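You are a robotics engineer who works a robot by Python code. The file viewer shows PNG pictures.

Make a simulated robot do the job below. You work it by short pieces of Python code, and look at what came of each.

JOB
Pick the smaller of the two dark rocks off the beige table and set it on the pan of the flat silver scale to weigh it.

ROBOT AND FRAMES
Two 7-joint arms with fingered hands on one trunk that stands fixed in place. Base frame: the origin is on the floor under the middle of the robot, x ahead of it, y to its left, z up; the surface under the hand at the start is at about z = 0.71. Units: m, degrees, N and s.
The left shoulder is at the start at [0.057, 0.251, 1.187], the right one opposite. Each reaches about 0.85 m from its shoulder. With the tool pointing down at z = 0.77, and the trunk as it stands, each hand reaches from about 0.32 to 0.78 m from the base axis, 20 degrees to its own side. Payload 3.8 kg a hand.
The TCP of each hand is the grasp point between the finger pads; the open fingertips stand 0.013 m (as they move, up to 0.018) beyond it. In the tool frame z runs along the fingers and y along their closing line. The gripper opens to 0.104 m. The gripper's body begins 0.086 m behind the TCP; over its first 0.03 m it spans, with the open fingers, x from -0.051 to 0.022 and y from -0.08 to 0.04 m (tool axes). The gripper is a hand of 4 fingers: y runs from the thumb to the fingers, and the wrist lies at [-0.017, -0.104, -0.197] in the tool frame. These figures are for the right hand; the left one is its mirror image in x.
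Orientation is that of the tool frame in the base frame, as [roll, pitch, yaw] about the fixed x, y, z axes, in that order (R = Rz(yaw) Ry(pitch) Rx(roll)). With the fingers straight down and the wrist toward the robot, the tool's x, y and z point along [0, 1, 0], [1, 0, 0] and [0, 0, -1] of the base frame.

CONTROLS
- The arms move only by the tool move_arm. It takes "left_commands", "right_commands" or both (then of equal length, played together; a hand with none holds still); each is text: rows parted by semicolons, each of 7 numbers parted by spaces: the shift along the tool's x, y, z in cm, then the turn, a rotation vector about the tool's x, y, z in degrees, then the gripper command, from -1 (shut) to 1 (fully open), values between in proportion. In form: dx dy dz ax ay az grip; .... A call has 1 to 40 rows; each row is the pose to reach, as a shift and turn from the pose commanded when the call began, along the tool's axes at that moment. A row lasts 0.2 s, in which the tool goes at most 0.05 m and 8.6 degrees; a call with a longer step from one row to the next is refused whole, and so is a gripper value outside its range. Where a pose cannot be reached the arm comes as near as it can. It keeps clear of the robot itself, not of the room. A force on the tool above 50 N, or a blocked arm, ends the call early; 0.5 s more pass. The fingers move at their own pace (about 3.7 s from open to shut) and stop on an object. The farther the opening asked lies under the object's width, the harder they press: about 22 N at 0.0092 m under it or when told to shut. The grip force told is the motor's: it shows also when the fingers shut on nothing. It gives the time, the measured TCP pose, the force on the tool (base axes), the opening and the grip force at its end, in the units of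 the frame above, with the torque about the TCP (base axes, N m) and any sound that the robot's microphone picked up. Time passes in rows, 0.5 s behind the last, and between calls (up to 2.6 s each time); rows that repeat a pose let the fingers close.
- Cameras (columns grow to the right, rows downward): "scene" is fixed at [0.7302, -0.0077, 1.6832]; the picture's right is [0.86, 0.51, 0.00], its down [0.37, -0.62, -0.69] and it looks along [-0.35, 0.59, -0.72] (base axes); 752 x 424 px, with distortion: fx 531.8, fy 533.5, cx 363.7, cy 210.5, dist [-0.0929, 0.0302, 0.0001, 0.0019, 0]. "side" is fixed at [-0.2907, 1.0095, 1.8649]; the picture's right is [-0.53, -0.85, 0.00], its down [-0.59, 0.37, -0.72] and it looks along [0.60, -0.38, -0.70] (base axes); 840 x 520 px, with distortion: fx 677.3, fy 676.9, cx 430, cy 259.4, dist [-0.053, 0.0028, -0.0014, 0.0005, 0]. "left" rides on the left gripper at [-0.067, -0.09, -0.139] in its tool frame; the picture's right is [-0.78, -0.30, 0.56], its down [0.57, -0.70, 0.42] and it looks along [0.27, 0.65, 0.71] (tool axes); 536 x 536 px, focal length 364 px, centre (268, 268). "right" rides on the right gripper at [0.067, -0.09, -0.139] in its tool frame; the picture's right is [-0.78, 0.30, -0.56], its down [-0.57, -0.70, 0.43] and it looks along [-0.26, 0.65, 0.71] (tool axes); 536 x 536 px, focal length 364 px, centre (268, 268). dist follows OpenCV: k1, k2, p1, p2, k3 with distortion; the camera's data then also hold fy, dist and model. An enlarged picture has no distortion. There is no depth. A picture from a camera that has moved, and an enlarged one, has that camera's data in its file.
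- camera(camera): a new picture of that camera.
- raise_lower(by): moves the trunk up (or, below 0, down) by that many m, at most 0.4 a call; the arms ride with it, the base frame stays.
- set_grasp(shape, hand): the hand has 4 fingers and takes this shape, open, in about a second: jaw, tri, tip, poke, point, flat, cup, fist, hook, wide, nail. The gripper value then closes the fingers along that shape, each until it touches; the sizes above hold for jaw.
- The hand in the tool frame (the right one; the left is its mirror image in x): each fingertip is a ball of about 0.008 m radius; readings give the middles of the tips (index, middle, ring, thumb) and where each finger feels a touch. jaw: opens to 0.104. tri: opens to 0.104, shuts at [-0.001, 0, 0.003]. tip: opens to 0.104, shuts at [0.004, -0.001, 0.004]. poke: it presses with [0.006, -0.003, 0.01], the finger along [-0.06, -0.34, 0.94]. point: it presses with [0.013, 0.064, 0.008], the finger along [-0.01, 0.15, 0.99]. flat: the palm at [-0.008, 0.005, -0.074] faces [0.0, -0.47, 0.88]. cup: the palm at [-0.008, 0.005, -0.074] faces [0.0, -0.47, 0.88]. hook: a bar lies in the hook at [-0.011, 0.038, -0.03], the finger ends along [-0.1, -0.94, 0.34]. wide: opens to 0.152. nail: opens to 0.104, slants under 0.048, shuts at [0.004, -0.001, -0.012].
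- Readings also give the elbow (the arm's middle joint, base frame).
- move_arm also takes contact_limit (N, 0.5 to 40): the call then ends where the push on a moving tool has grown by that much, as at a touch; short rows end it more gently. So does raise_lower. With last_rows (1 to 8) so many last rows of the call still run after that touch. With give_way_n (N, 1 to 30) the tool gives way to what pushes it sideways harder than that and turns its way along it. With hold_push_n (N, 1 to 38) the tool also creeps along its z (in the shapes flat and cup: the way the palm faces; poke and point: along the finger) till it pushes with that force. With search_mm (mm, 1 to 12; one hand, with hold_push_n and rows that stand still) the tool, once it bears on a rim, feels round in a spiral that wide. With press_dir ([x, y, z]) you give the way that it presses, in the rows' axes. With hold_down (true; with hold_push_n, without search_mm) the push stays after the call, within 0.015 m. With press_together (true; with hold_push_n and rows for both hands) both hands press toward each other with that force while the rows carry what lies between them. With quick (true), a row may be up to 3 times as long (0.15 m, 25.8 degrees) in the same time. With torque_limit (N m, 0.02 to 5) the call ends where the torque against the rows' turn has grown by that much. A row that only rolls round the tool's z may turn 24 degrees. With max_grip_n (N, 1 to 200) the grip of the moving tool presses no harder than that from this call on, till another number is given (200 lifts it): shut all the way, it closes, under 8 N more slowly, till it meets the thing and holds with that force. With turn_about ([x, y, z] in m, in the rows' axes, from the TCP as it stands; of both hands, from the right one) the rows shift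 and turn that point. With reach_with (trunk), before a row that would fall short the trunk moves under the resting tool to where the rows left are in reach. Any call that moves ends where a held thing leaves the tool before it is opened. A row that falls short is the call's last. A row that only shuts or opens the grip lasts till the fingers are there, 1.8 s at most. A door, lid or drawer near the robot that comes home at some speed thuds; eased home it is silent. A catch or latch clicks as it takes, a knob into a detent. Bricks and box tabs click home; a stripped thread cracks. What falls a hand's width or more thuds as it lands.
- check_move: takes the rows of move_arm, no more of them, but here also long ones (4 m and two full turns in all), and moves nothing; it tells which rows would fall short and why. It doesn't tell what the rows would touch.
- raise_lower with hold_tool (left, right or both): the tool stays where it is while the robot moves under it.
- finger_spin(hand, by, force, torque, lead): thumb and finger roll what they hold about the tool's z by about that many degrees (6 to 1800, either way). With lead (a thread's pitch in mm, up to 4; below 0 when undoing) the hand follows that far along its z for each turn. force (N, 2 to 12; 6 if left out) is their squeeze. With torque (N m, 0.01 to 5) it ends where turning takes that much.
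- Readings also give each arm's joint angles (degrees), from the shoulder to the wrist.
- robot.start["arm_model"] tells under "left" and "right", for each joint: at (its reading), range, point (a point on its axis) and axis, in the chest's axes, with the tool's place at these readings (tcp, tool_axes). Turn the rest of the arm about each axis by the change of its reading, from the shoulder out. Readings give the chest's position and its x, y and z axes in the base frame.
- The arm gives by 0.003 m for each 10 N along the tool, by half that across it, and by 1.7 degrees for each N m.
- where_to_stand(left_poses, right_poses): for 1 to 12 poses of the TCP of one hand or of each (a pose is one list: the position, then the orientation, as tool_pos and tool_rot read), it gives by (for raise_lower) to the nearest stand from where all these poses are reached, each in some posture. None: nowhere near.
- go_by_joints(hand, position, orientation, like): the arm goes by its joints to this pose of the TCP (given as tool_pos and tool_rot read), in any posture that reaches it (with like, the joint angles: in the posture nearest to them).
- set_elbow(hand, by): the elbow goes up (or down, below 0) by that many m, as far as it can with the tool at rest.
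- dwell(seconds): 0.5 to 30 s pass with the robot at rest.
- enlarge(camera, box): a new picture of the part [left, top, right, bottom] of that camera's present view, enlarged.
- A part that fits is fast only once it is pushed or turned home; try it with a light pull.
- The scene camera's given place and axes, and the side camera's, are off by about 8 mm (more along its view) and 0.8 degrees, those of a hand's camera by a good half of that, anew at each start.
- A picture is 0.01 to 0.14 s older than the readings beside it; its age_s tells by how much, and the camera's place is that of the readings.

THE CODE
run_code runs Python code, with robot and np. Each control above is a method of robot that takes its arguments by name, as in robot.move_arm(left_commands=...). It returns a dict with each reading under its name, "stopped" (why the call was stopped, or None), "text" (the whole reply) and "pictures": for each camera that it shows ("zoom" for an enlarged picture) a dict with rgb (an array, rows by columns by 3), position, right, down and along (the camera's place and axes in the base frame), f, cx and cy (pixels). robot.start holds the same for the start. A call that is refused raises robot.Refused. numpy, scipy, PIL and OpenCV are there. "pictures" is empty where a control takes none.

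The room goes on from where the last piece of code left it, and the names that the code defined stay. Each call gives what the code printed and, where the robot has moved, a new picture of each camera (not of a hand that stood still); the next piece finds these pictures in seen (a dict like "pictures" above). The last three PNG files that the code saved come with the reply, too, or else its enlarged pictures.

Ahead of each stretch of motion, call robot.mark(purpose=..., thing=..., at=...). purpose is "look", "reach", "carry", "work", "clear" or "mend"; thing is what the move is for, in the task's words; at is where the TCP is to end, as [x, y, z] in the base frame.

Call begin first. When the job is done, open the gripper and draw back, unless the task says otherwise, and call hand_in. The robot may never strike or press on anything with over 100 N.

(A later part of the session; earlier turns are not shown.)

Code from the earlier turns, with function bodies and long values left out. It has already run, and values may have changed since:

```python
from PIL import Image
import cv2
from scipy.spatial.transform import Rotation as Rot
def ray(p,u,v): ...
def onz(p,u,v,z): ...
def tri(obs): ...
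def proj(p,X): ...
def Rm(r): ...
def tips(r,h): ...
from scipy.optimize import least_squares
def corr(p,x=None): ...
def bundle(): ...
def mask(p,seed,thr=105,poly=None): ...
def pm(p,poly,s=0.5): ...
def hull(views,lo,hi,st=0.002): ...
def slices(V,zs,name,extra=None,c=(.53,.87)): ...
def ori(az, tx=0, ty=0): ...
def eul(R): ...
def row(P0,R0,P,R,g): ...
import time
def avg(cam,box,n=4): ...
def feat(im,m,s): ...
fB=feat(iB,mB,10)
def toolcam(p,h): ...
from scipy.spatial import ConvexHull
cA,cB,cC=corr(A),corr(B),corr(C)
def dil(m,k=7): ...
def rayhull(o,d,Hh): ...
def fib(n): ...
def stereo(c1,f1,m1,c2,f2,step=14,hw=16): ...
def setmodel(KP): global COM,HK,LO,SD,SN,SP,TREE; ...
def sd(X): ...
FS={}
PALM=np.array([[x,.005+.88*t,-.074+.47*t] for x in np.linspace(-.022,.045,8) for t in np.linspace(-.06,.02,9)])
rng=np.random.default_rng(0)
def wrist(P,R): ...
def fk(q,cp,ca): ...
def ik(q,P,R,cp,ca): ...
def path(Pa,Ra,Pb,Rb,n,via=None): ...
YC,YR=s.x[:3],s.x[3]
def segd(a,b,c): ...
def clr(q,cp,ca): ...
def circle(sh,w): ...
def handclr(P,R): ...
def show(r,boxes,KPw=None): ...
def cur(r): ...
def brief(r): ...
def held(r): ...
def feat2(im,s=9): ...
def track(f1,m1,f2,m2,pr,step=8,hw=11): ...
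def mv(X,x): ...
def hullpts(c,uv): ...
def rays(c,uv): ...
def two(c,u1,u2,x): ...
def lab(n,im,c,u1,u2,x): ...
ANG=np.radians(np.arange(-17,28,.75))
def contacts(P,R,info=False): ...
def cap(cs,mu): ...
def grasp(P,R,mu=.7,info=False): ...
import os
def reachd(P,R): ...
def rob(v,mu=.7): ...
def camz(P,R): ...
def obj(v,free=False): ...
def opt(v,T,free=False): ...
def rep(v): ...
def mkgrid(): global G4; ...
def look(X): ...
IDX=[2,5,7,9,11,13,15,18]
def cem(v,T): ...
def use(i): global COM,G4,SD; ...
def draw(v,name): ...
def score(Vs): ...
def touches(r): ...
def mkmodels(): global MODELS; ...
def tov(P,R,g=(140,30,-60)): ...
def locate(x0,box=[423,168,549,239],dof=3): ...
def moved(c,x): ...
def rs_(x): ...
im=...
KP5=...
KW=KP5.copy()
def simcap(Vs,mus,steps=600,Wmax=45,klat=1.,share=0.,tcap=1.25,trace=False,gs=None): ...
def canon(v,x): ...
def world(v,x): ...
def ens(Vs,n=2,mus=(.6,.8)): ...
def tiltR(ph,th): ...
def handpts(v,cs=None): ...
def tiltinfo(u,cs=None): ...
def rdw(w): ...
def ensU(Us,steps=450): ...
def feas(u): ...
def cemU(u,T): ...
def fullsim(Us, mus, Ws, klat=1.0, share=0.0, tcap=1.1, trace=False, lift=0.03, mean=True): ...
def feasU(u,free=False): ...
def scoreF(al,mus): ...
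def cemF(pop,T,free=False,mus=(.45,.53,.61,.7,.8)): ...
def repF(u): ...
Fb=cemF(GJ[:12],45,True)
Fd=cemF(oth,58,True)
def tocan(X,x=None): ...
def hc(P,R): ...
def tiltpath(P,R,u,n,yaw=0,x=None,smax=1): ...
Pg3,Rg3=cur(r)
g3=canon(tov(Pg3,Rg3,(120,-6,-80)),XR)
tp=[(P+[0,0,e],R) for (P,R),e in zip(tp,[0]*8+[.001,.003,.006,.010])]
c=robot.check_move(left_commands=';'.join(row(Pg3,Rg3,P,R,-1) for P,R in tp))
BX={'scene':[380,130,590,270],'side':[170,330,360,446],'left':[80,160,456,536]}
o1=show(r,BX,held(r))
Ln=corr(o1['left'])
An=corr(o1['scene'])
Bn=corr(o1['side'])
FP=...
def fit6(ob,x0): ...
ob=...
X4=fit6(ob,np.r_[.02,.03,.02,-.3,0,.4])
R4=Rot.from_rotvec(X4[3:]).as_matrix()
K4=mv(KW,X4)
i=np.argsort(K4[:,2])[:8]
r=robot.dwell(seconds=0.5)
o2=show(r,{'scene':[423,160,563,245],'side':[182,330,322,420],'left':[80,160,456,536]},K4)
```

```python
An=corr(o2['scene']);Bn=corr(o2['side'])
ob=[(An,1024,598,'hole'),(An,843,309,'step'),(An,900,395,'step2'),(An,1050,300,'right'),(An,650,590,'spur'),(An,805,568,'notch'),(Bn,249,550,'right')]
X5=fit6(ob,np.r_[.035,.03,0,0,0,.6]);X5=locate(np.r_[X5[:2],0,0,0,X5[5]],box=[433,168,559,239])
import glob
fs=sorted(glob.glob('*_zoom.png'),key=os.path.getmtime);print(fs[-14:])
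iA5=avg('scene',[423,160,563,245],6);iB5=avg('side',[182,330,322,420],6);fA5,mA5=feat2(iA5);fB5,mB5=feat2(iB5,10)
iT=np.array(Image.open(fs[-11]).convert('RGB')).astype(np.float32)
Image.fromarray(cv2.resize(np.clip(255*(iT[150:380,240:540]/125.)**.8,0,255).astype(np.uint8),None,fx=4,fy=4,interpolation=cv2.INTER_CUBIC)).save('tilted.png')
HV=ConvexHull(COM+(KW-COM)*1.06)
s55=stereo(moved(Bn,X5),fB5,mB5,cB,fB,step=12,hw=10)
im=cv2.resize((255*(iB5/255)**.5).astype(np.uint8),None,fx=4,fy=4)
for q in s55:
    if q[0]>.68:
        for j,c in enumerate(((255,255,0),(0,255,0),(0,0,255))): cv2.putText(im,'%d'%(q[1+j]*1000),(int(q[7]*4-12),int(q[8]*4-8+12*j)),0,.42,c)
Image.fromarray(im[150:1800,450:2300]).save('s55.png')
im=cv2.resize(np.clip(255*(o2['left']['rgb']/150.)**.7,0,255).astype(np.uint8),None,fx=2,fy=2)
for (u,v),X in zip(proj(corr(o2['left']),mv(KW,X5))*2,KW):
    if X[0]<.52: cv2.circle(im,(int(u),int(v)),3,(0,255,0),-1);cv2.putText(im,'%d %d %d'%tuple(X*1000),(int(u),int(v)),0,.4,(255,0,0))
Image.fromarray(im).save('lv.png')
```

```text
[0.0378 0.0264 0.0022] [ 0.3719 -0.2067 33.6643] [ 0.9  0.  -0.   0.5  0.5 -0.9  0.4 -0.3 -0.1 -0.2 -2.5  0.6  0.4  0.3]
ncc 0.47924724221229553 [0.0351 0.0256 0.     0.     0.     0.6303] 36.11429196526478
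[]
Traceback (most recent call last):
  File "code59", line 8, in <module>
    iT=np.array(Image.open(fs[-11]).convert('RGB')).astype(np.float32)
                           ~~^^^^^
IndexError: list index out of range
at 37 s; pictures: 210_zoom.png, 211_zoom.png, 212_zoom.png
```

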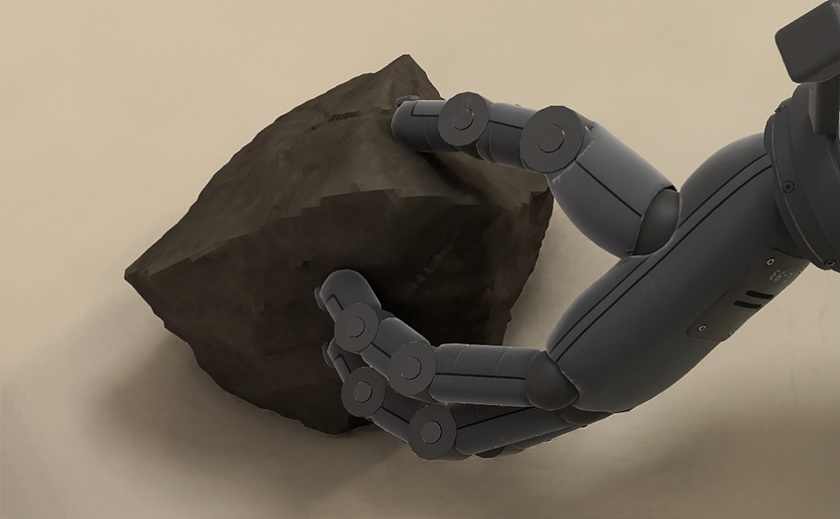

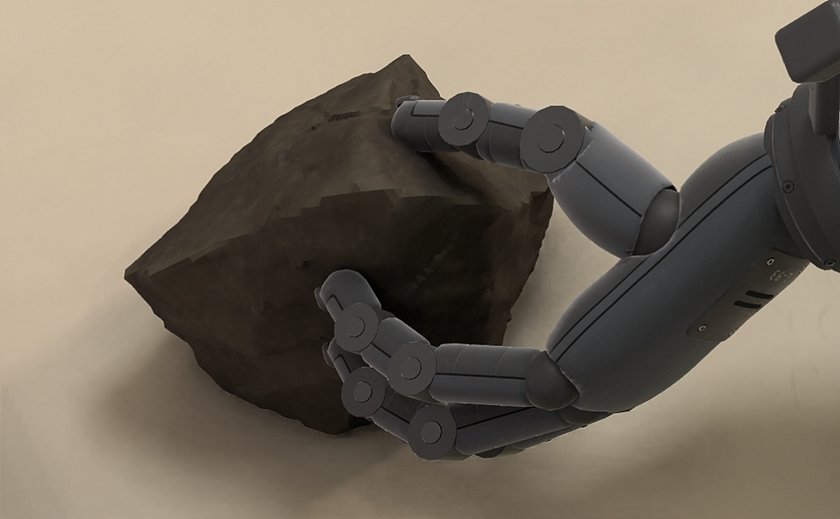

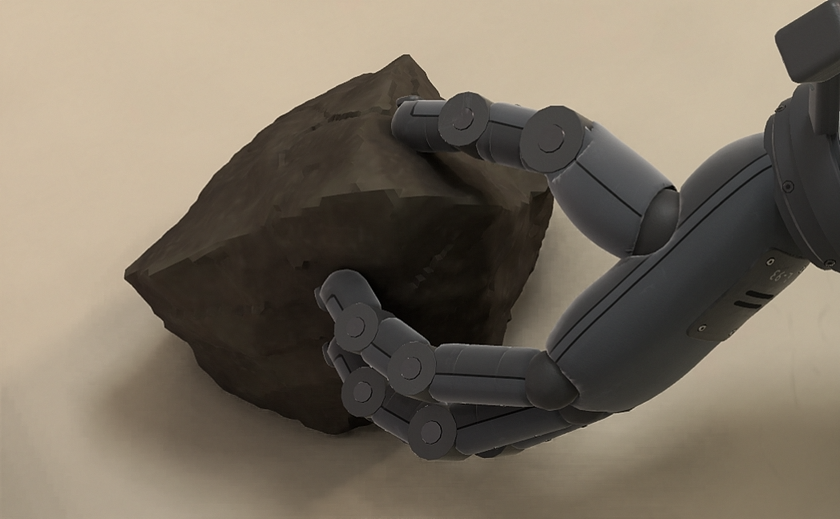

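```python
iT=o1['scene']['rgb'].astype(np.float32)
im=cv2.resize(np.clip(255*(iT[170:310,320:490]/125.)**.8,0,255).astype(np.uint8),None,fx=7,fy=7,interpolation=cv2.INTER_CUBIC)
for (u,v),X in zip((proj(corr(o1['scene']),mv(KW,X4))-[320,170]+.5)*7,KW):
    if X[2]<.8 and X[1]<.865: cv2.circle(im,(int(u),int(v)),3,(0,255,0),-1);cv2.putText(im,'%d %d %d'%tuple(X*1000),(int(u),int(v)),0,.4,(255,0,0))
Image.fromarray(im).save('tilted.png')
HV=ConvexHull(COM+(KW-COM)*1.06)
s55=stereo(moved(Bn,X5),fB5,mB5,cB,fB,step=12,hw=10)
im=cv2.resize((255*(iB5/255)**.5).astype(np.uint8),None,fx=4,fy=4)
for q in s55:
    if q[0]>.68:
        for j,c in enumerate(((255,255,0),(0,255,0),(0,0,255))): cv2.putText(im,'%d'%(q[1+j]*1000),(int(q[7]*4-12),int(q[8]*4-8+12*j)),0,.42,c)
Image.fromarray(im[150:1800,450:2300]).save('s55.png')
im=cv2.resize(np.clip(255*(o2['left']['rgb']/150.)**.7,0,255).astype(np.uint8),None,fx=2,fy=2)
for (u,v),X in zip(proj(corr(o2['left']),mv(KW,X5))*2,KW):
    if X[0]<.52: cv2.circle(im,(int(u),int(v)),3,(0,255,0),-1);cv2.putText(im,'%d %d %d'%tuple(X*1000),(int(u),int(v)),0,.4,(255,0,0))
Image.fromarray(im).save('lv.png')
```

```text
at 37 s; pictures: tilted.png, s55.png, lv.png
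```

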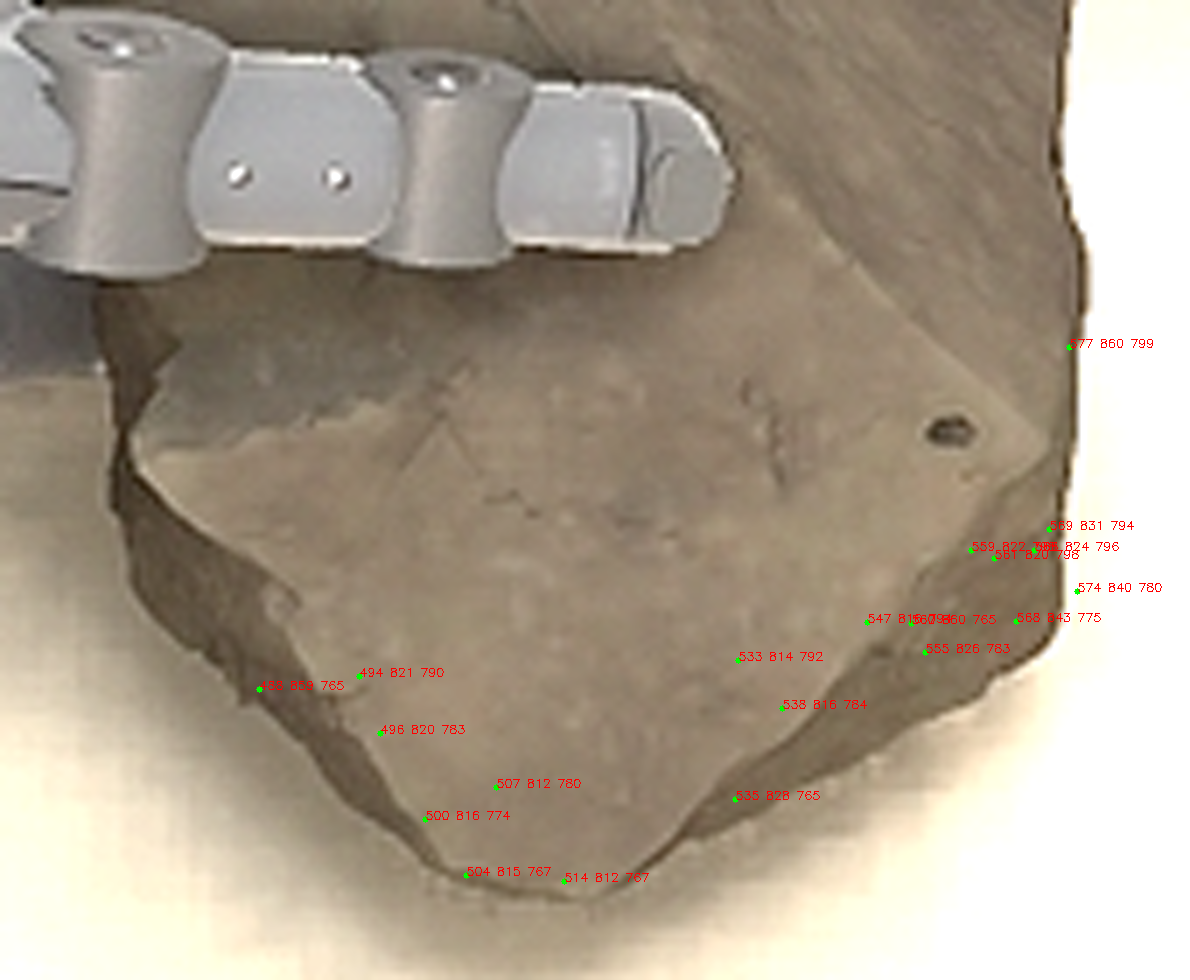

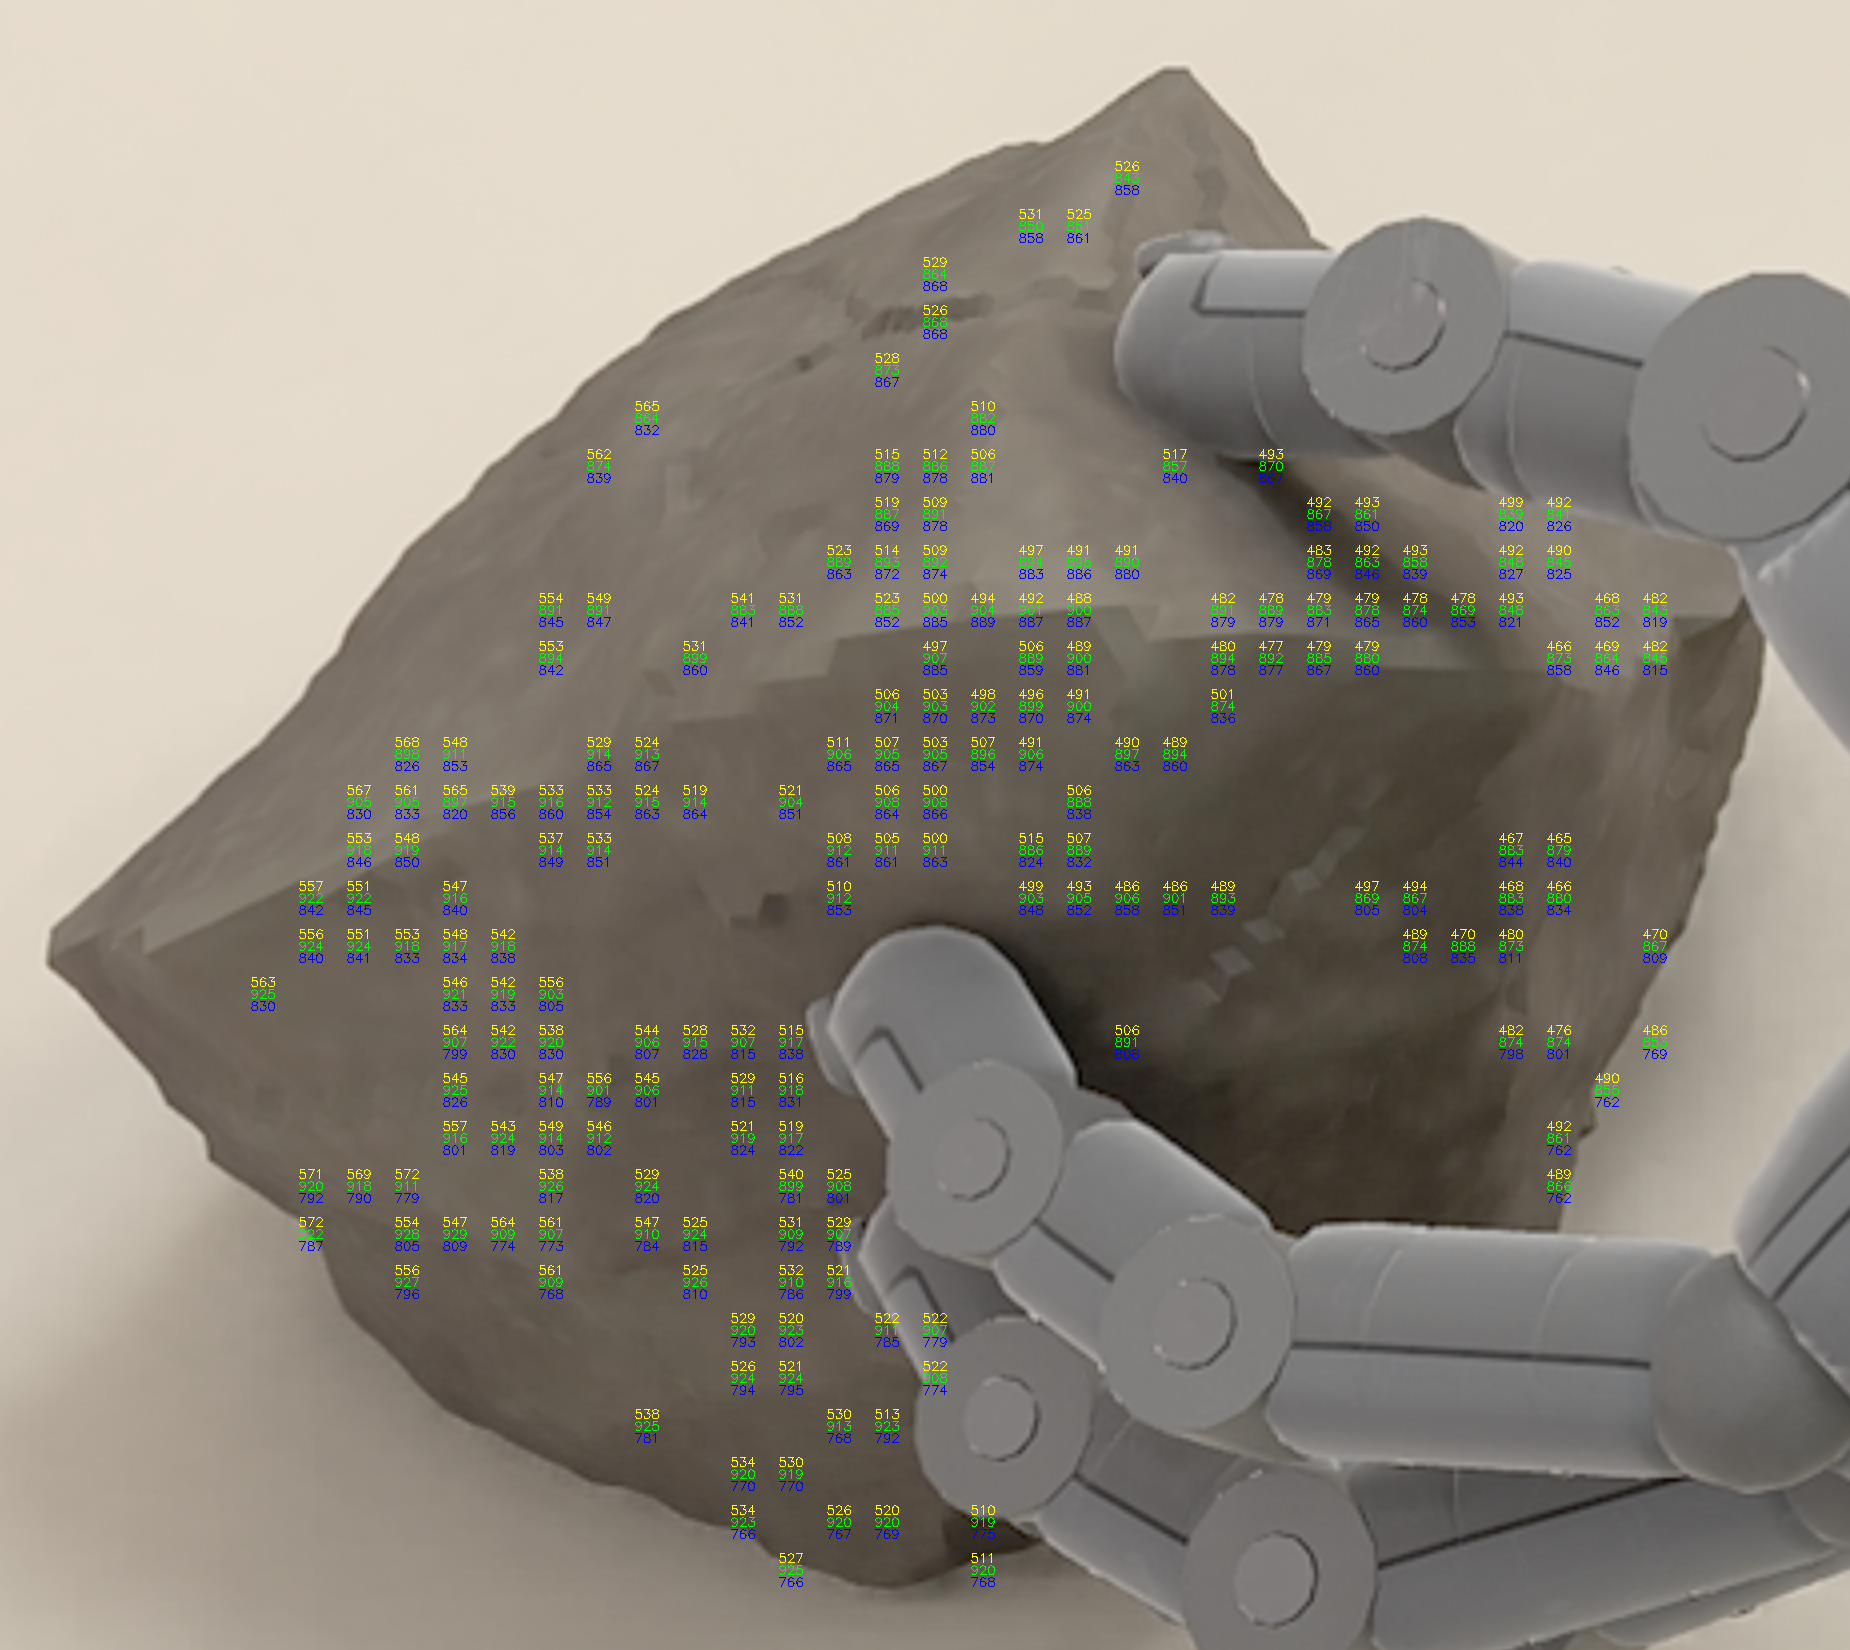

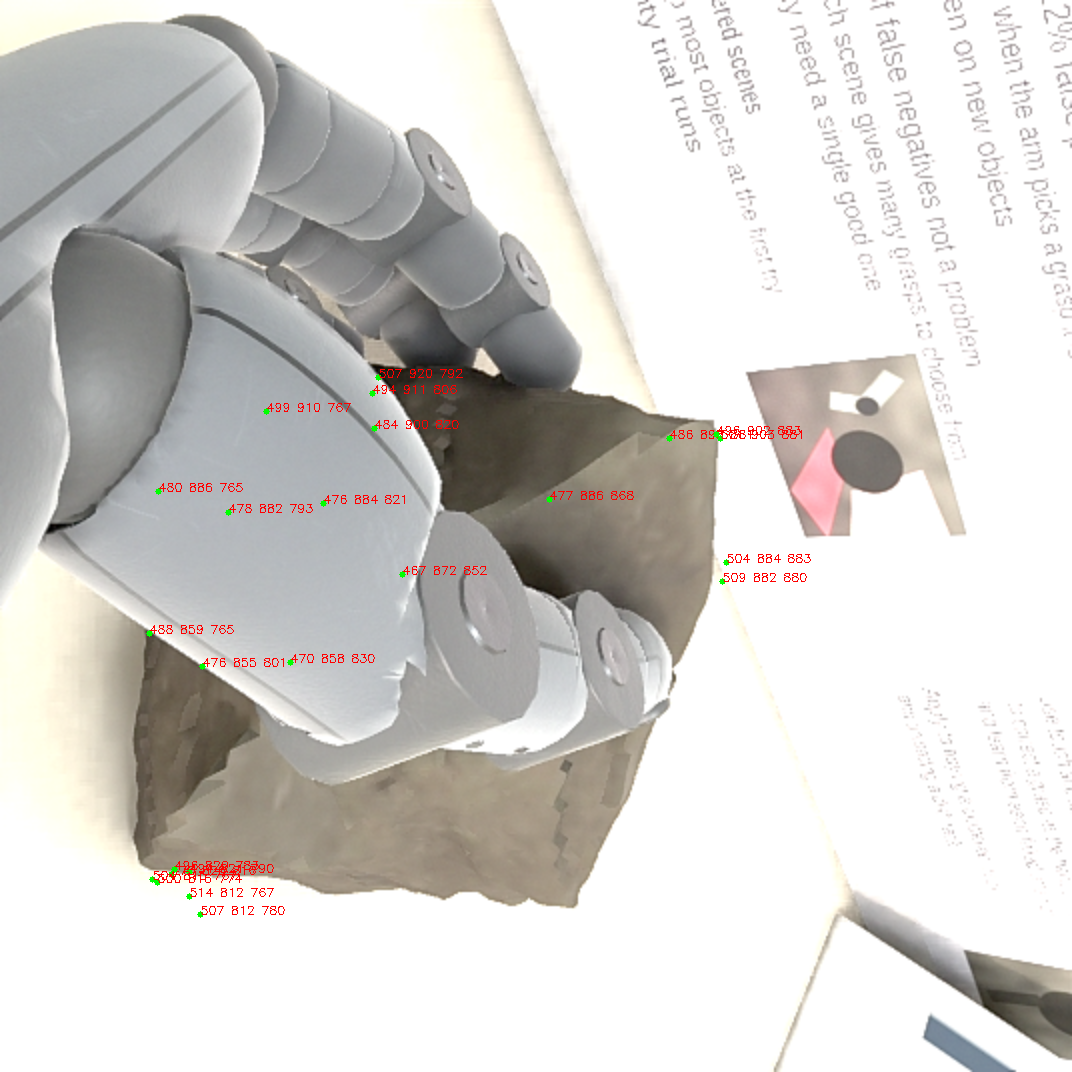

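```python
KW=np.vstack([KP5,[[.569,.846,.768],[.585,.905,.772]]]);mkmodels()
def prep(v,share):
    P=np.array(v[3:6]);R=ori(*v[:3]);cs=contacts(P,R)
    if cs is None: return None
    yc={c[0]:abs(FS[c[0]][0][np.argmin(abs(np.degrees(ANG)-c[6])),-1,1]) for c in cs};q=[];ax=[];ay=[];kk=[];yt=[]
    yf=max(y for k,y in yc.items() if k!='t')
    for k in 'timr':
        y0=yc[k] if k=='t' else yf-min(yf-yc.get(k,0),.002+.012*share)
        Q,rr,K,s=FS[k];i=np.argmin(abs(abs(Q[:,-1,1])-y0));q.append((Q[i][IDX]-K)@R.T);kk.append(P+R@K);ax.append(s*R[:,0]);yt.append(abs(Q[i,-1,1])-y0)
        a=np.cross(q[-1][-1],ax[-1]);ay.append(a/np.linalg.norm(a))
    return q,ax,ay,kk,P+PALM[[3,6,8,30,33,35,66,69,71]]@R.T,yt,cs
def trajT(u,cs,n=41):
    # tilt: rotations and COM position (xy shift, height over table)
    s=np.linspace(0,1,n);ph=np.radians(u[6]);T=Rot.from_rotvec(np.outer(s*np.radians(u[7]),[-np.sin(ph),np.cos(ph),0])).as_matrix();X,rr=handpts(u,cs)
    h1=-(T[:,2]@(KW-COM).T).min(1)+u[8]*np.minimum(1,s*u[7]/25);h2=-(T[:,2]@(X-COM).T-rr).min(1)+.002
    d=.048*np.radians(u[7])*s*u[9];return T,np.c_[d*np.cos(ph),d*np.sin(ph),np.maximum(h1,h2)]
def sim3(Us,scen,traj=trajT,klat=1.,share=.5,tcap=1.1,trace=False,lift=.03,mean=True,mut=.5,nm=400):
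    D_=[];ok=[]
    for u in Us:
        p=prep(u,share);ok.append(p is not None)
        if p is not None: D_.append(p[:6]+traj(u,p[6],nm+1))
    ok=np.array(ok);m_=len(scen);out=np.full((len(Us),m_),99.)
    if not ok.any(): return out
    Q0,AX,AY,KK,PS,YT,TT,PP_=[np.repeat(np.array([d[i] for d in D_]),m_,0) for i in range(8)];N=len(Q0);sc=np.tile(np.array(scen,float),(len(D_),1));mu,Fg,Ws=sc[:,:1],sc[:,1],sc[:,2:3]
    rad=np.r_[np.concatenate([FS[k][1][IDX] for k in 'timr']),np.zeros(9)]
    L=np.array([.1,.086,.086,.086]);kq=np.array([1700,1500,1500,1500])*L*L;tm=np.array([22,16,16,16])*L*tcap;kl=klat*np.array([2000,3000,3000,3000])*L*L;pace=np.array([1,.6,.6,.6])
    th=np.zeros((N,4,2));thd=th.copy();x=np.zeros((N,3));vv=x.copy();w=x.copy();Rr=np.tile(np.eye(3),(N,1,1));ft=np.zeros((N,41,3));Xp=None;dt=.004;sq=np.zeros((N,1));lim=1
    Vb=KW[KW[:,2]<.78]-COM;gt=np.zeros((N,len(Vb),2));Yp=None
    for it in range(110+nm+(260 if lift else 30)):
        j=min(max(it-110,0),nm);T=TT[:,j];pp=PP_[:,j]+[0,0,lift*np.clip((it-110-nm)/100,0,1)]
        rv=(AX*th[...,:1]+AY*th[...,1:])[:,:,None];c1=np.cross(rv,Q0);Qw=Q0+c1+.5*np.cross(rv,c1)
        X=np.concatenate([(KK[:,:,None]+Qw).reshape(N,32,3),PS],1);rel=X-(COM+x)[:,None];Xl=rel@Rr
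        d,n=look(Xl+COM);fn=np.maximum(rad-d,0)*7000
        if it==110: lim=sq+.02
        sq=np.minimum(lim,sq+np.clip((Fg-(.5*fn[:,:32].sum(1) if mean else fn[:,:8].sum(1)))*.00004,0,.0003)[:,None])
        if Xp is not None: ft+=7000*(Xl-Xp+np.cross((w[:,None]@Rr)*dt,n)*rad[:,None])
        Xp=Xl;ft-=n*np.sum(ft*n,-1,keepdims=True);ft*=.998*np.minimum(1,mu*fn/(np.linalg.norm(ft,axis=-1)+1e-9))[...,None]
        Rt=Rr.transpose(0,2,1);f=(ft-n*fn[...,None])@Rt;off=-(n*rad[:,None])@Rt
        vb=Vb@Rt;Y=(vb+x[:,None])@T.transpose(0,2,1)+pp[:,None];gn=np.maximum(-Y[...,2],0)*7000
        if Yp is not None: gt-=3500*(Y-Yp)[...,:2]
        Yp=Y;gt*=np.minimum(1,mut*gn/(np.linalg.norm(gt,axis=-1)+1e-9))[...,None];g=np.concatenate([gt,gn[...,None]],-1)@T
        vv+=dt*((f.sum(1)+g.sum(1)-T[:,2]*Ws)/1.5-25*vv);w+=dt*((np.cross(rel+off,f).sum(1)+np.cross(vb,g).sum(1))/.004-25*w);x+=dt*vv;Rr=Rot.from_rotvec(w*dt).as_matrix()@Rr
        m=-np.cross(Qw+off[:,:32].reshape(N,4,8,3),f[:,:32].reshape(N,4,8,3)).sum(2)
        tq=np.stack([np.sum(m*AX,-1)+np.clip(kq*((YT+sq*pace)/(.92*L)-th[...,0]),-tm,tm),np.sum(m*AY,-1)-np.clip(kl*th[...,1],-tm,tm)],-1)
        thd+=dt*(tq/(.4*L*L)[:,None]-60*thd);th+=dt*thd
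        if trace and it>=110 and (it-110)%50==0: print('  s %.2f'%(j/nm),(x[0]*1000).round(),Rot.from_matrix(Rr[0]).as_rotvec(degrees=True).round(),fn[0,:32].reshape(4,8).sum(1).round(),np.linalg.norm(ft[0,:32].reshape(4,8,3).sum(1),axis=1).round(),'palm',fn[0,32:].sum().round(),'table',gn[0].sum().round())
    out[ok]=(np.linalg.norm(x,axis=1)*1000).reshape(-1,m_);return out
SC=[(.36,22,22),(.43,22,22),(.52,22,22),(.6,12,22),(.85,11,22)]
def sc3(al,scen=SC,reps=3,**kw):
    O=[]
    for i,k,sh_,mn,mt in zip(rng.permutation(5)[:reps],rng.permutation([.6,1,1.6]),rng.permutation([.1,.5,1]),rng.permutation([1,1,0]),rng.permutation([.35,.5,.75])):
        use(i);e=np.r_[rng.normal(size=6)*[.8,.8,.8,.001,.001,.001],np.zeros(len(al[0])-6)];sc=np.array(scen,float);sc[:,0]*=rng.uniform(.94,1.06)
        O.append(np.clip(1-sim3([u+e for u in al],sc,klat=k,share=sh_,mean=mn,mut=mt,**kw)/28,0,1)**.5)
    use(0);return np.mean(O,0)
def feas3(u):
    if not(0<=u[7]<=80 and -.004<=u[8]<=.015 and -2<=u[9]<=2): return False
    cs=contacts(u[3:6],ori(*u[:3]))
    if cs is None or len(cs)<3 or min(q[7] for q in cs)<.003 or min(q[8] for q in cs)<.003: return False
    X,rr=handpts(u,cs);return (X[:,2]-rr).min()>.767 and sd(u[3:6]+PALM@ori(*u[:3]).T).min()>.003
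SG=np.array([4,3,4,.002,.002,.002,10,6,.002,.4])
def cem3(pop,T,scen=SC,feas=feas3,sg=SG,**kw):
    pop=np.array(pop,float);t=time.time()
    while time.time()-t<T:
        new=[]
        for _ in range(900):
            v=pop[rng.integers(len(pop))]+rng.normal(size=len(sg))*sg*rng.choice([.4,1,1.6])
            if len(pop)>2 and rng.random()<.4:v=v+.5*(pop[rng.integers(len(pop))]-pop[rng.integers(len(pop))])
            if feas(v):new.append(v)
            if len(new)>=26:break
        al=np.vstack([p for p in pop if feas(p)]+new);S_=sc3(al,scen,**kw);i=np.argsort(-S_.mean(1))[:6];pop=al[i]
    print(pop.mean(0),S_[i].mean(0).round(2));return pop
print(np.mean([sc3([np.r_[g3,122,59,.006,.8],np.r_[Fd[0][:7],70,.004,0],np.r_[Fb[0][:7],70,.005,-.5]]) for _ in range(2)],0).round(2))
Fd3=cem3([np.r_[u[:7],65,.003,k] for u in Fd for k in(-.5,.7)],100);contacts(Fd3[0][3:6],ori(*Fd3[0][:3]),True);0
```

```text
0.0008210411666666668 [0.5263 0.8719 0.8101] 66582
0.0008152570773280173 [0.5264 0.8717 0.8104] 62462
0.0008214330223143693 [0.5266 0.8726 0.8105] 65697
0.0008027660452695934 [0.5265 0.872  0.8099] 63740
0.0008033611071348996 [0.5266 0.8718 0.8106] 65055
[[0.   0.   0.25 0.09 0.28]
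 [0.   0.23 0.81 0.   0.25]
 [0.42 0.43 0.88 0.23 0.3 ]]
[182.1953 -27.8052 -12.6298   0.5149   0.8888   0.8159 181.0556  67.4963  -0.0031   0.8543] [0.   0.49 0.81 0.55 0.77]
 palm 0.0061
  t [0.5644 0.8902 0.8374] [0.6  0.05 0.8 ] seg 18 ang 0.2 clear 0.011 table 0.071
  i [0.4831 0.8943 0.7973] [-0.8   0.59 -0.11] seg 16 ang 10.0 clear 0.011 table 0.014
  m [0.4769 0.877  0.7847] [-0.99  0.04 -0.14] seg 18 ang 1.8 clear 0.012 table 0.009
  r [0.4797 0.8548 0.7845] [-0.85 -0.25 -0.47] seg 18 ang 3.2 clear 0.012 table 0.007
at 37 s; pictures: none, as the robot has not moved
```

```python
Fb3=cem3([np.r_[u[:7],65,.005,k] for u in Fb for k in(-1,.5)],100);contacts(Fb3[0][3:6],ori(*Fb3[0][:3]),True)
sim3([Fd3[0]],[(.45,22,22)],trace=True);print();sim3([Fb3[0]],[(.45,22,22)],trace=True);draw(Fd3[0][:6],'g1.png');draw(Fb3[0][:6],'g2.png')
```

```text
[-87.0563 -24.7958 -51.9841   0.5231   0.8732   0.8297 -74.2583  71.168   -0.0008  -1.4353] [0.57 0.81 0.85 0.28 0.28]
 palm 0.0253
  t [0.5277 0.9091 0.8626] [0.21 0.74 0.64] seg 14 ang -0.5 clear 0.022 table 0.089
  i [0.5487 0.8234 0.8345] [ 0.   -0.97  0.25] seg 7 ang -5.8 clear 0.007 table 0.036
  m [0.5369 0.8154 0.7927] [ 0.14 -0.99  0.01] seg 18 ang -11.8 clear 0.006 table 0.019
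  r [0.5504 0.8247 0.781 ] [ 0.45 -0.73 -0.51] seg 18 ang -10.2 clear 0.009 table 0.004
  s 0.00 [ 0.  1. -1.] [-1. -0.  0.] [20.  5.  9. 10.] [5. 2. 2. 1.] palm 0.0 table 27.0
  s 0.12 [ 2.  2. -4.] [-0.  4.  2.] [24.  4.  9. 10.] [9. 2. 3. 4.] palm 0.0 table 24.0
  s 0.25 [ 2.  1. -4.] [-0.  4.  2.] [24.  5. 10. 11.] [8. 2. 2. 2.] palm 0.0 table 29.0
  s 0.38 [ 1.  2. -5.] [1. 5. 3.] [21.  6. 11. 12.] [8. 3. 2. 5.] palm 0.0 table 20.0
  s 0.50 [ 1.  2. -6.] [1. 5. 3.] [19.  7. 12. 13.] [7. 3. 3. 6.] palm 0.0 table 12.0
  s 0.62 [ 0.  2. -8.] [0. 5. 4.] [12.  7. 12. 14.] [6. 3. 5. 6.] palm 0.0 table 0.0
  s 0.75 [  1.   2. -12.] [-1.  7.  4.] [11.  6. 12. 15.] [5. 3. 5. 7.] palm 0.0 table 0.0
  s 0.88 [  1.   2. -12.] [-1.  7.  4.] [11.  6. 12. 15.] [3. 2. 5. 6.] palm 0.0 table 0.0
  s 1.00 [  1.   2. -11.] [-1.  7.  4.] [12.  6. 12. 15.] [2. 2. 4. 5.] palm 0.0 table 0.0
  s 1.00 [  1.   2. -11.] [-1.  7.  4.] [12.  6. 12. 15.] [2. 2. 4. 5.] palm 0.0 table 0.0
  s 1.00 [  1.   2. -12.] [-1.  7.  4.] [11.  6. 12. 15.] [2. 3. 4. 4.] palm 0.0 table 0.0
  s 1.00 [  1.   2. -12.] [-1.  7.  4.] [11.  6. 12. 15.] [2. 3. 4. 4.] palm 0.0 table 0.0
  s 1.00 [  1.   2. -12.] [-1.  7.  4.] [11.  6. 12. 15.] [2. 3. 4. 4.] palm 0.0 table 0.0
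  s 1.00 [  1.   2. -12.] [-1.  7.  4.] [11.  6. 12. 15.] [2. 3. 4. 4.] palm 0.0 table 0.0

  s 0.00 [-1.  1. -1.] [-0. -0.  0.] [18.  8.  9.  9.] [7. 4. 3. 2.] palm 0.0 table 27.0
  s 0.12 [-2.  1. -5.] [-4. -2.  1.] [19.  3. 11. 12.] [7. 1. 5. 3.] palm 0.0 table 11.0
  s 0.25 [-2.  1. -6.] [-3. -2.  2.] [17.  3. 10. 13.] [6. 1. 4. 6.] palm 0.0 table 7.0
  s 0.38 [-2.  1. -7.] [-3. -1.  3.] [16.  3. 10. 15.] [5. 1. 4. 7.] palm 0.0 table 5.0
  s 0.50 [-2.  0. -7.] [-2. -2.  3.] [14.  4. 10. 16.] [4. 2. 4. 7.] palm 0.0 table 2.0
  s 0.62 [-1.  0. -8.] [-1. -4.  2.] [12.  5. 10. 17.] [4. 2. 4. 7.] palm 0.0 table 0.0
  s 0.75 [-1. -0. -8.] [-1. -4.  2.] [12.  6. 10. 17.] [3. 2. 4. 7.] palm 0.0 table 0.0
  s 0.88 [-1. -0. -8.] [-1. -4.  2.] [11.  7. 11. 17.] [2. 1. 4. 6.] palm 0.0 table 0.0
  s 1.00 [-1. -0. -8.] [-1. -4.  2.] [11.  8. 11. 17.] [2. 0. 4. 6.] palm 0.0 table 0.0
  s 1.00 [-2. -1. -8.] [-1. -3.  2.] [11.  8. 11. 17.] [2. 0. 4. 5.] palm 0.0 table 0.0
  s 1.00 [-2. -1. -8.] [-1. -3.  2.] [11.  8. 11. 17.] [2. 0. 3. 5.] palm 0.0 table 0.0
  s 1.00 [-2. -1. -8.] [-1. -3.  2.] [11.  7. 11. 17.] [2. 0. 3. 5.] palm 0.0 table 0.0
  s 1.00 [-2. -1. -8.] [-1. -3.  2.] [11.  7. 11. 17.] [2. 1. 3. 5.] palm 0.0 table 0.0
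  s 1.00 [-2. -1. -8.] [-1. -3.  2.] [11.  7. 11. 17.] [2. 1. 3. 5.] palm 0.0 table 0.0
at 37 s; pictures: g1.png, g2.png
```

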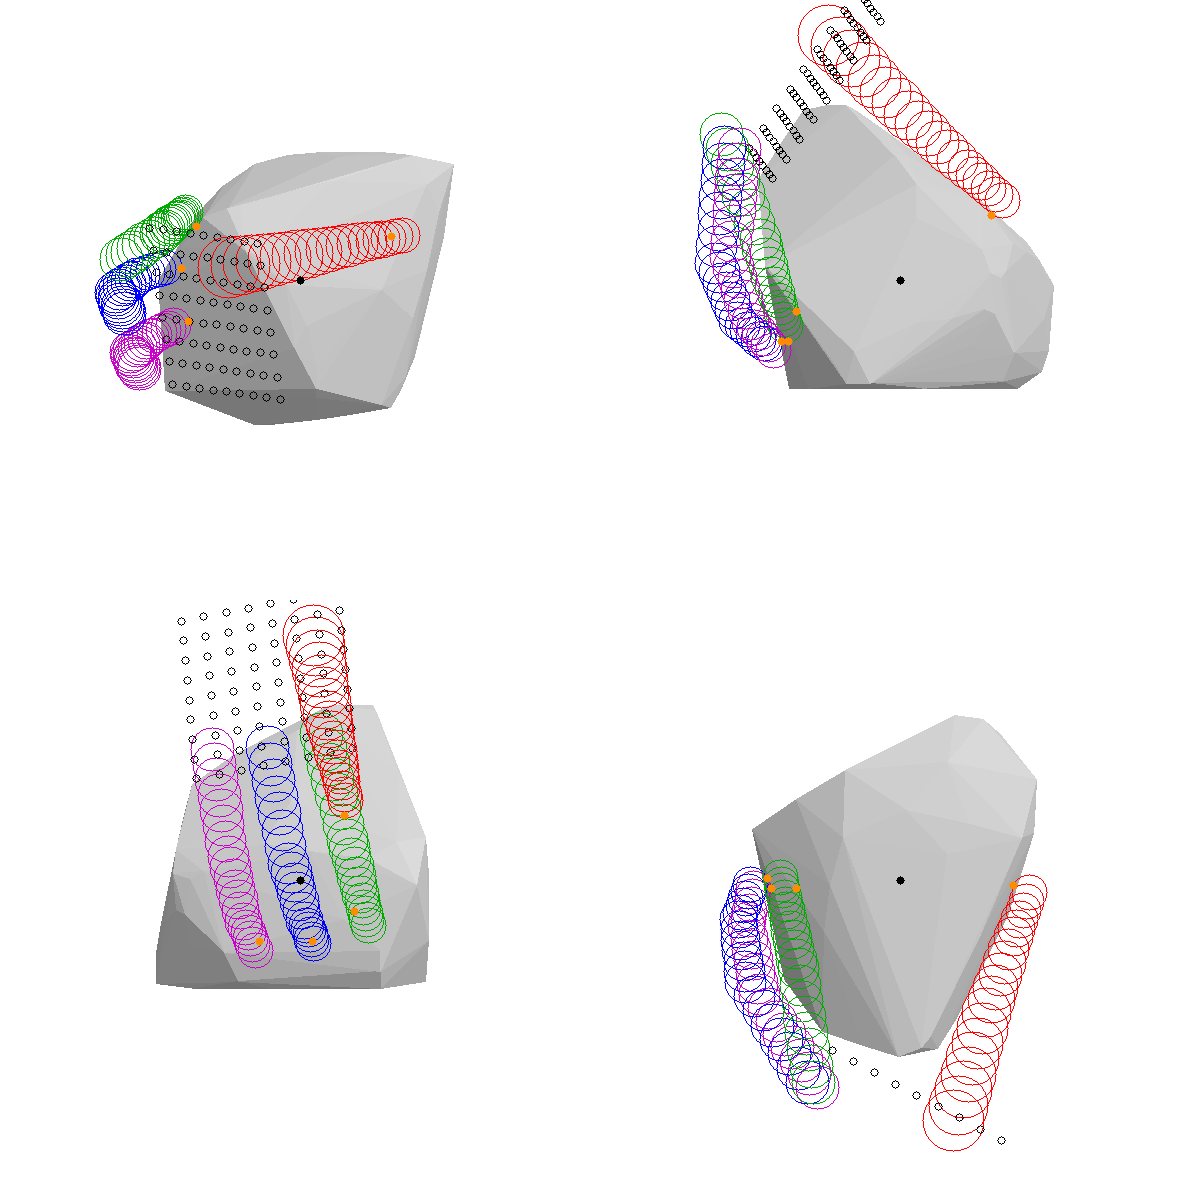

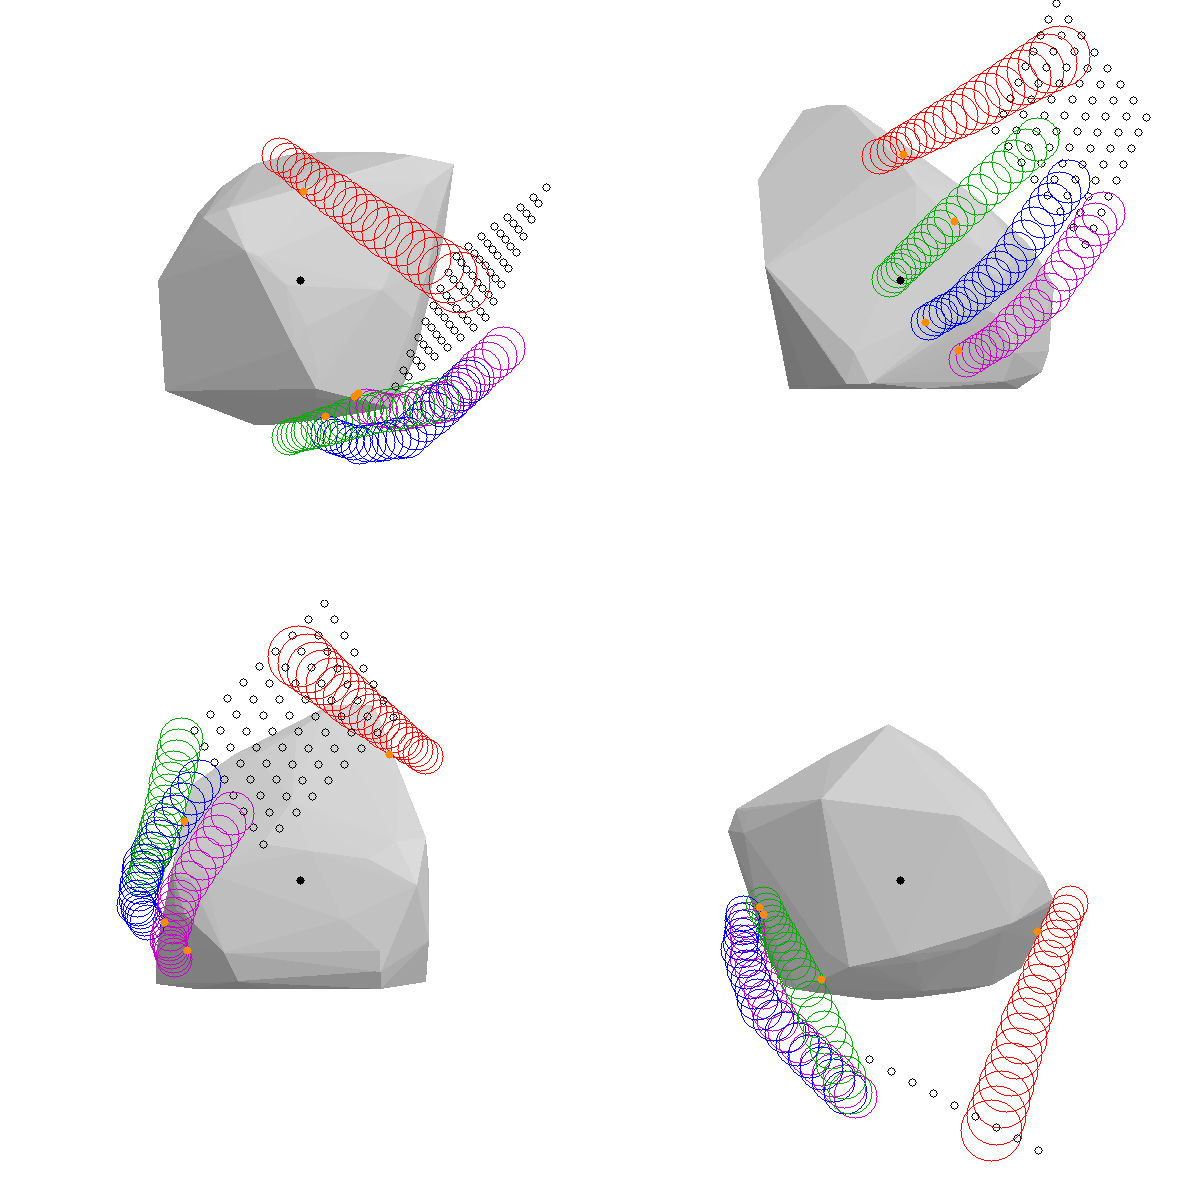

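```python
import inspect
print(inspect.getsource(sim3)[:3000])
for cam in ['scene','side','left']:
    p=robot.camera(camera=cam)['pictures'][cam]
    Image.fromarray(p['rgb']).resize((p['rgb'].shape[1]*3//2,p['rgb'].shape[0]*3//2)).save('c_'+cam+'.png')
```

```text
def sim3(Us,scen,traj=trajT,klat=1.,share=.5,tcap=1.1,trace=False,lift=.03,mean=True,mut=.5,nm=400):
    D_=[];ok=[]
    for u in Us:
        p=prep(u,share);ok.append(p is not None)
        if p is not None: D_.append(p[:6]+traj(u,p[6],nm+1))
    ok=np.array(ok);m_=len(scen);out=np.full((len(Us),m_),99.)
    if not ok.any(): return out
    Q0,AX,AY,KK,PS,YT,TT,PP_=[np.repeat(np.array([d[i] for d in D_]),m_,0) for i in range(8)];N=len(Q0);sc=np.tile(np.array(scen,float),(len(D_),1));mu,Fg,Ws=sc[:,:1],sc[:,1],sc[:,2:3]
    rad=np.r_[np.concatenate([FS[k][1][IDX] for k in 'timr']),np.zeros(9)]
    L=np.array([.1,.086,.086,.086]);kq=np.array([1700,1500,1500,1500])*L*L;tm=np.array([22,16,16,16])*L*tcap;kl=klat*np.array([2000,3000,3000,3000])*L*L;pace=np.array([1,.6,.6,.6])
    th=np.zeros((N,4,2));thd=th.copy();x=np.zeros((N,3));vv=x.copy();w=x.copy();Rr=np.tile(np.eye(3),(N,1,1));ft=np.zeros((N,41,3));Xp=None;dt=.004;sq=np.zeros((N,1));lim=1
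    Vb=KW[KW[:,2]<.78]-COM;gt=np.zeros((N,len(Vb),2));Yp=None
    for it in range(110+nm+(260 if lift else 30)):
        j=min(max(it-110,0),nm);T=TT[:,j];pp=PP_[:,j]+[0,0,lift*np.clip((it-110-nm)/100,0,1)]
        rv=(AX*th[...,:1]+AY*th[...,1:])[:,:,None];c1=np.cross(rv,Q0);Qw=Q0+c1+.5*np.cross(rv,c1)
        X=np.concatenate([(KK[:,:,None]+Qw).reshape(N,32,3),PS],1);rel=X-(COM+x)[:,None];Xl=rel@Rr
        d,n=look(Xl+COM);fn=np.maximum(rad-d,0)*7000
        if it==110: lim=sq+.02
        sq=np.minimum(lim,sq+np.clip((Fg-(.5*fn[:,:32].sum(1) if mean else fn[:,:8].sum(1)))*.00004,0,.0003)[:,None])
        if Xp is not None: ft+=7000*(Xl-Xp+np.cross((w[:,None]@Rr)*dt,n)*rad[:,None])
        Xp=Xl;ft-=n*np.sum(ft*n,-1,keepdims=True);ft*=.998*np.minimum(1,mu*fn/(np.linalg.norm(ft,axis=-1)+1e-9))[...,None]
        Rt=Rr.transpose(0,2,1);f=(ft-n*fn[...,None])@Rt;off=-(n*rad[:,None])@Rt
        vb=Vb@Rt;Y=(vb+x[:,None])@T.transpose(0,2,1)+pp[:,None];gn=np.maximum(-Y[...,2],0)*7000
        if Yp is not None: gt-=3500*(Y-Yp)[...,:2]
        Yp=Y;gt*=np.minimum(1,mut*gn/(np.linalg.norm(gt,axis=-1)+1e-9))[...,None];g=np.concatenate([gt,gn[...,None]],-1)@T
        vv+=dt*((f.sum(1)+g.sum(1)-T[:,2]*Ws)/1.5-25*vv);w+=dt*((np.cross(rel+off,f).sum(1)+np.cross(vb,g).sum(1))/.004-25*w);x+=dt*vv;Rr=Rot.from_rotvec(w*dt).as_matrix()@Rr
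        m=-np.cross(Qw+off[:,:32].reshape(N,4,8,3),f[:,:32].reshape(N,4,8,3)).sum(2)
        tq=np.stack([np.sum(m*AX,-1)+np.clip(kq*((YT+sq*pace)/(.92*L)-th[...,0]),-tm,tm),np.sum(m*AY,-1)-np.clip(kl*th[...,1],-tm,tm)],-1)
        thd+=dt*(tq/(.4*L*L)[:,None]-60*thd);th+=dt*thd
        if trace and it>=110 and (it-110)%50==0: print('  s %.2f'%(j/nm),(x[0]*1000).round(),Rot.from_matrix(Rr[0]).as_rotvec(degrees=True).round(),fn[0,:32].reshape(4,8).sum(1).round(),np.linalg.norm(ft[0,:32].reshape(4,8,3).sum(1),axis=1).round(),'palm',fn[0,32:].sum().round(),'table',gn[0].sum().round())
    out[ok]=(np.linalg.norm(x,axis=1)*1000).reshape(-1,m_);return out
at 37 s; pictures: c_scene.png, c_side.png, c_left.png
```

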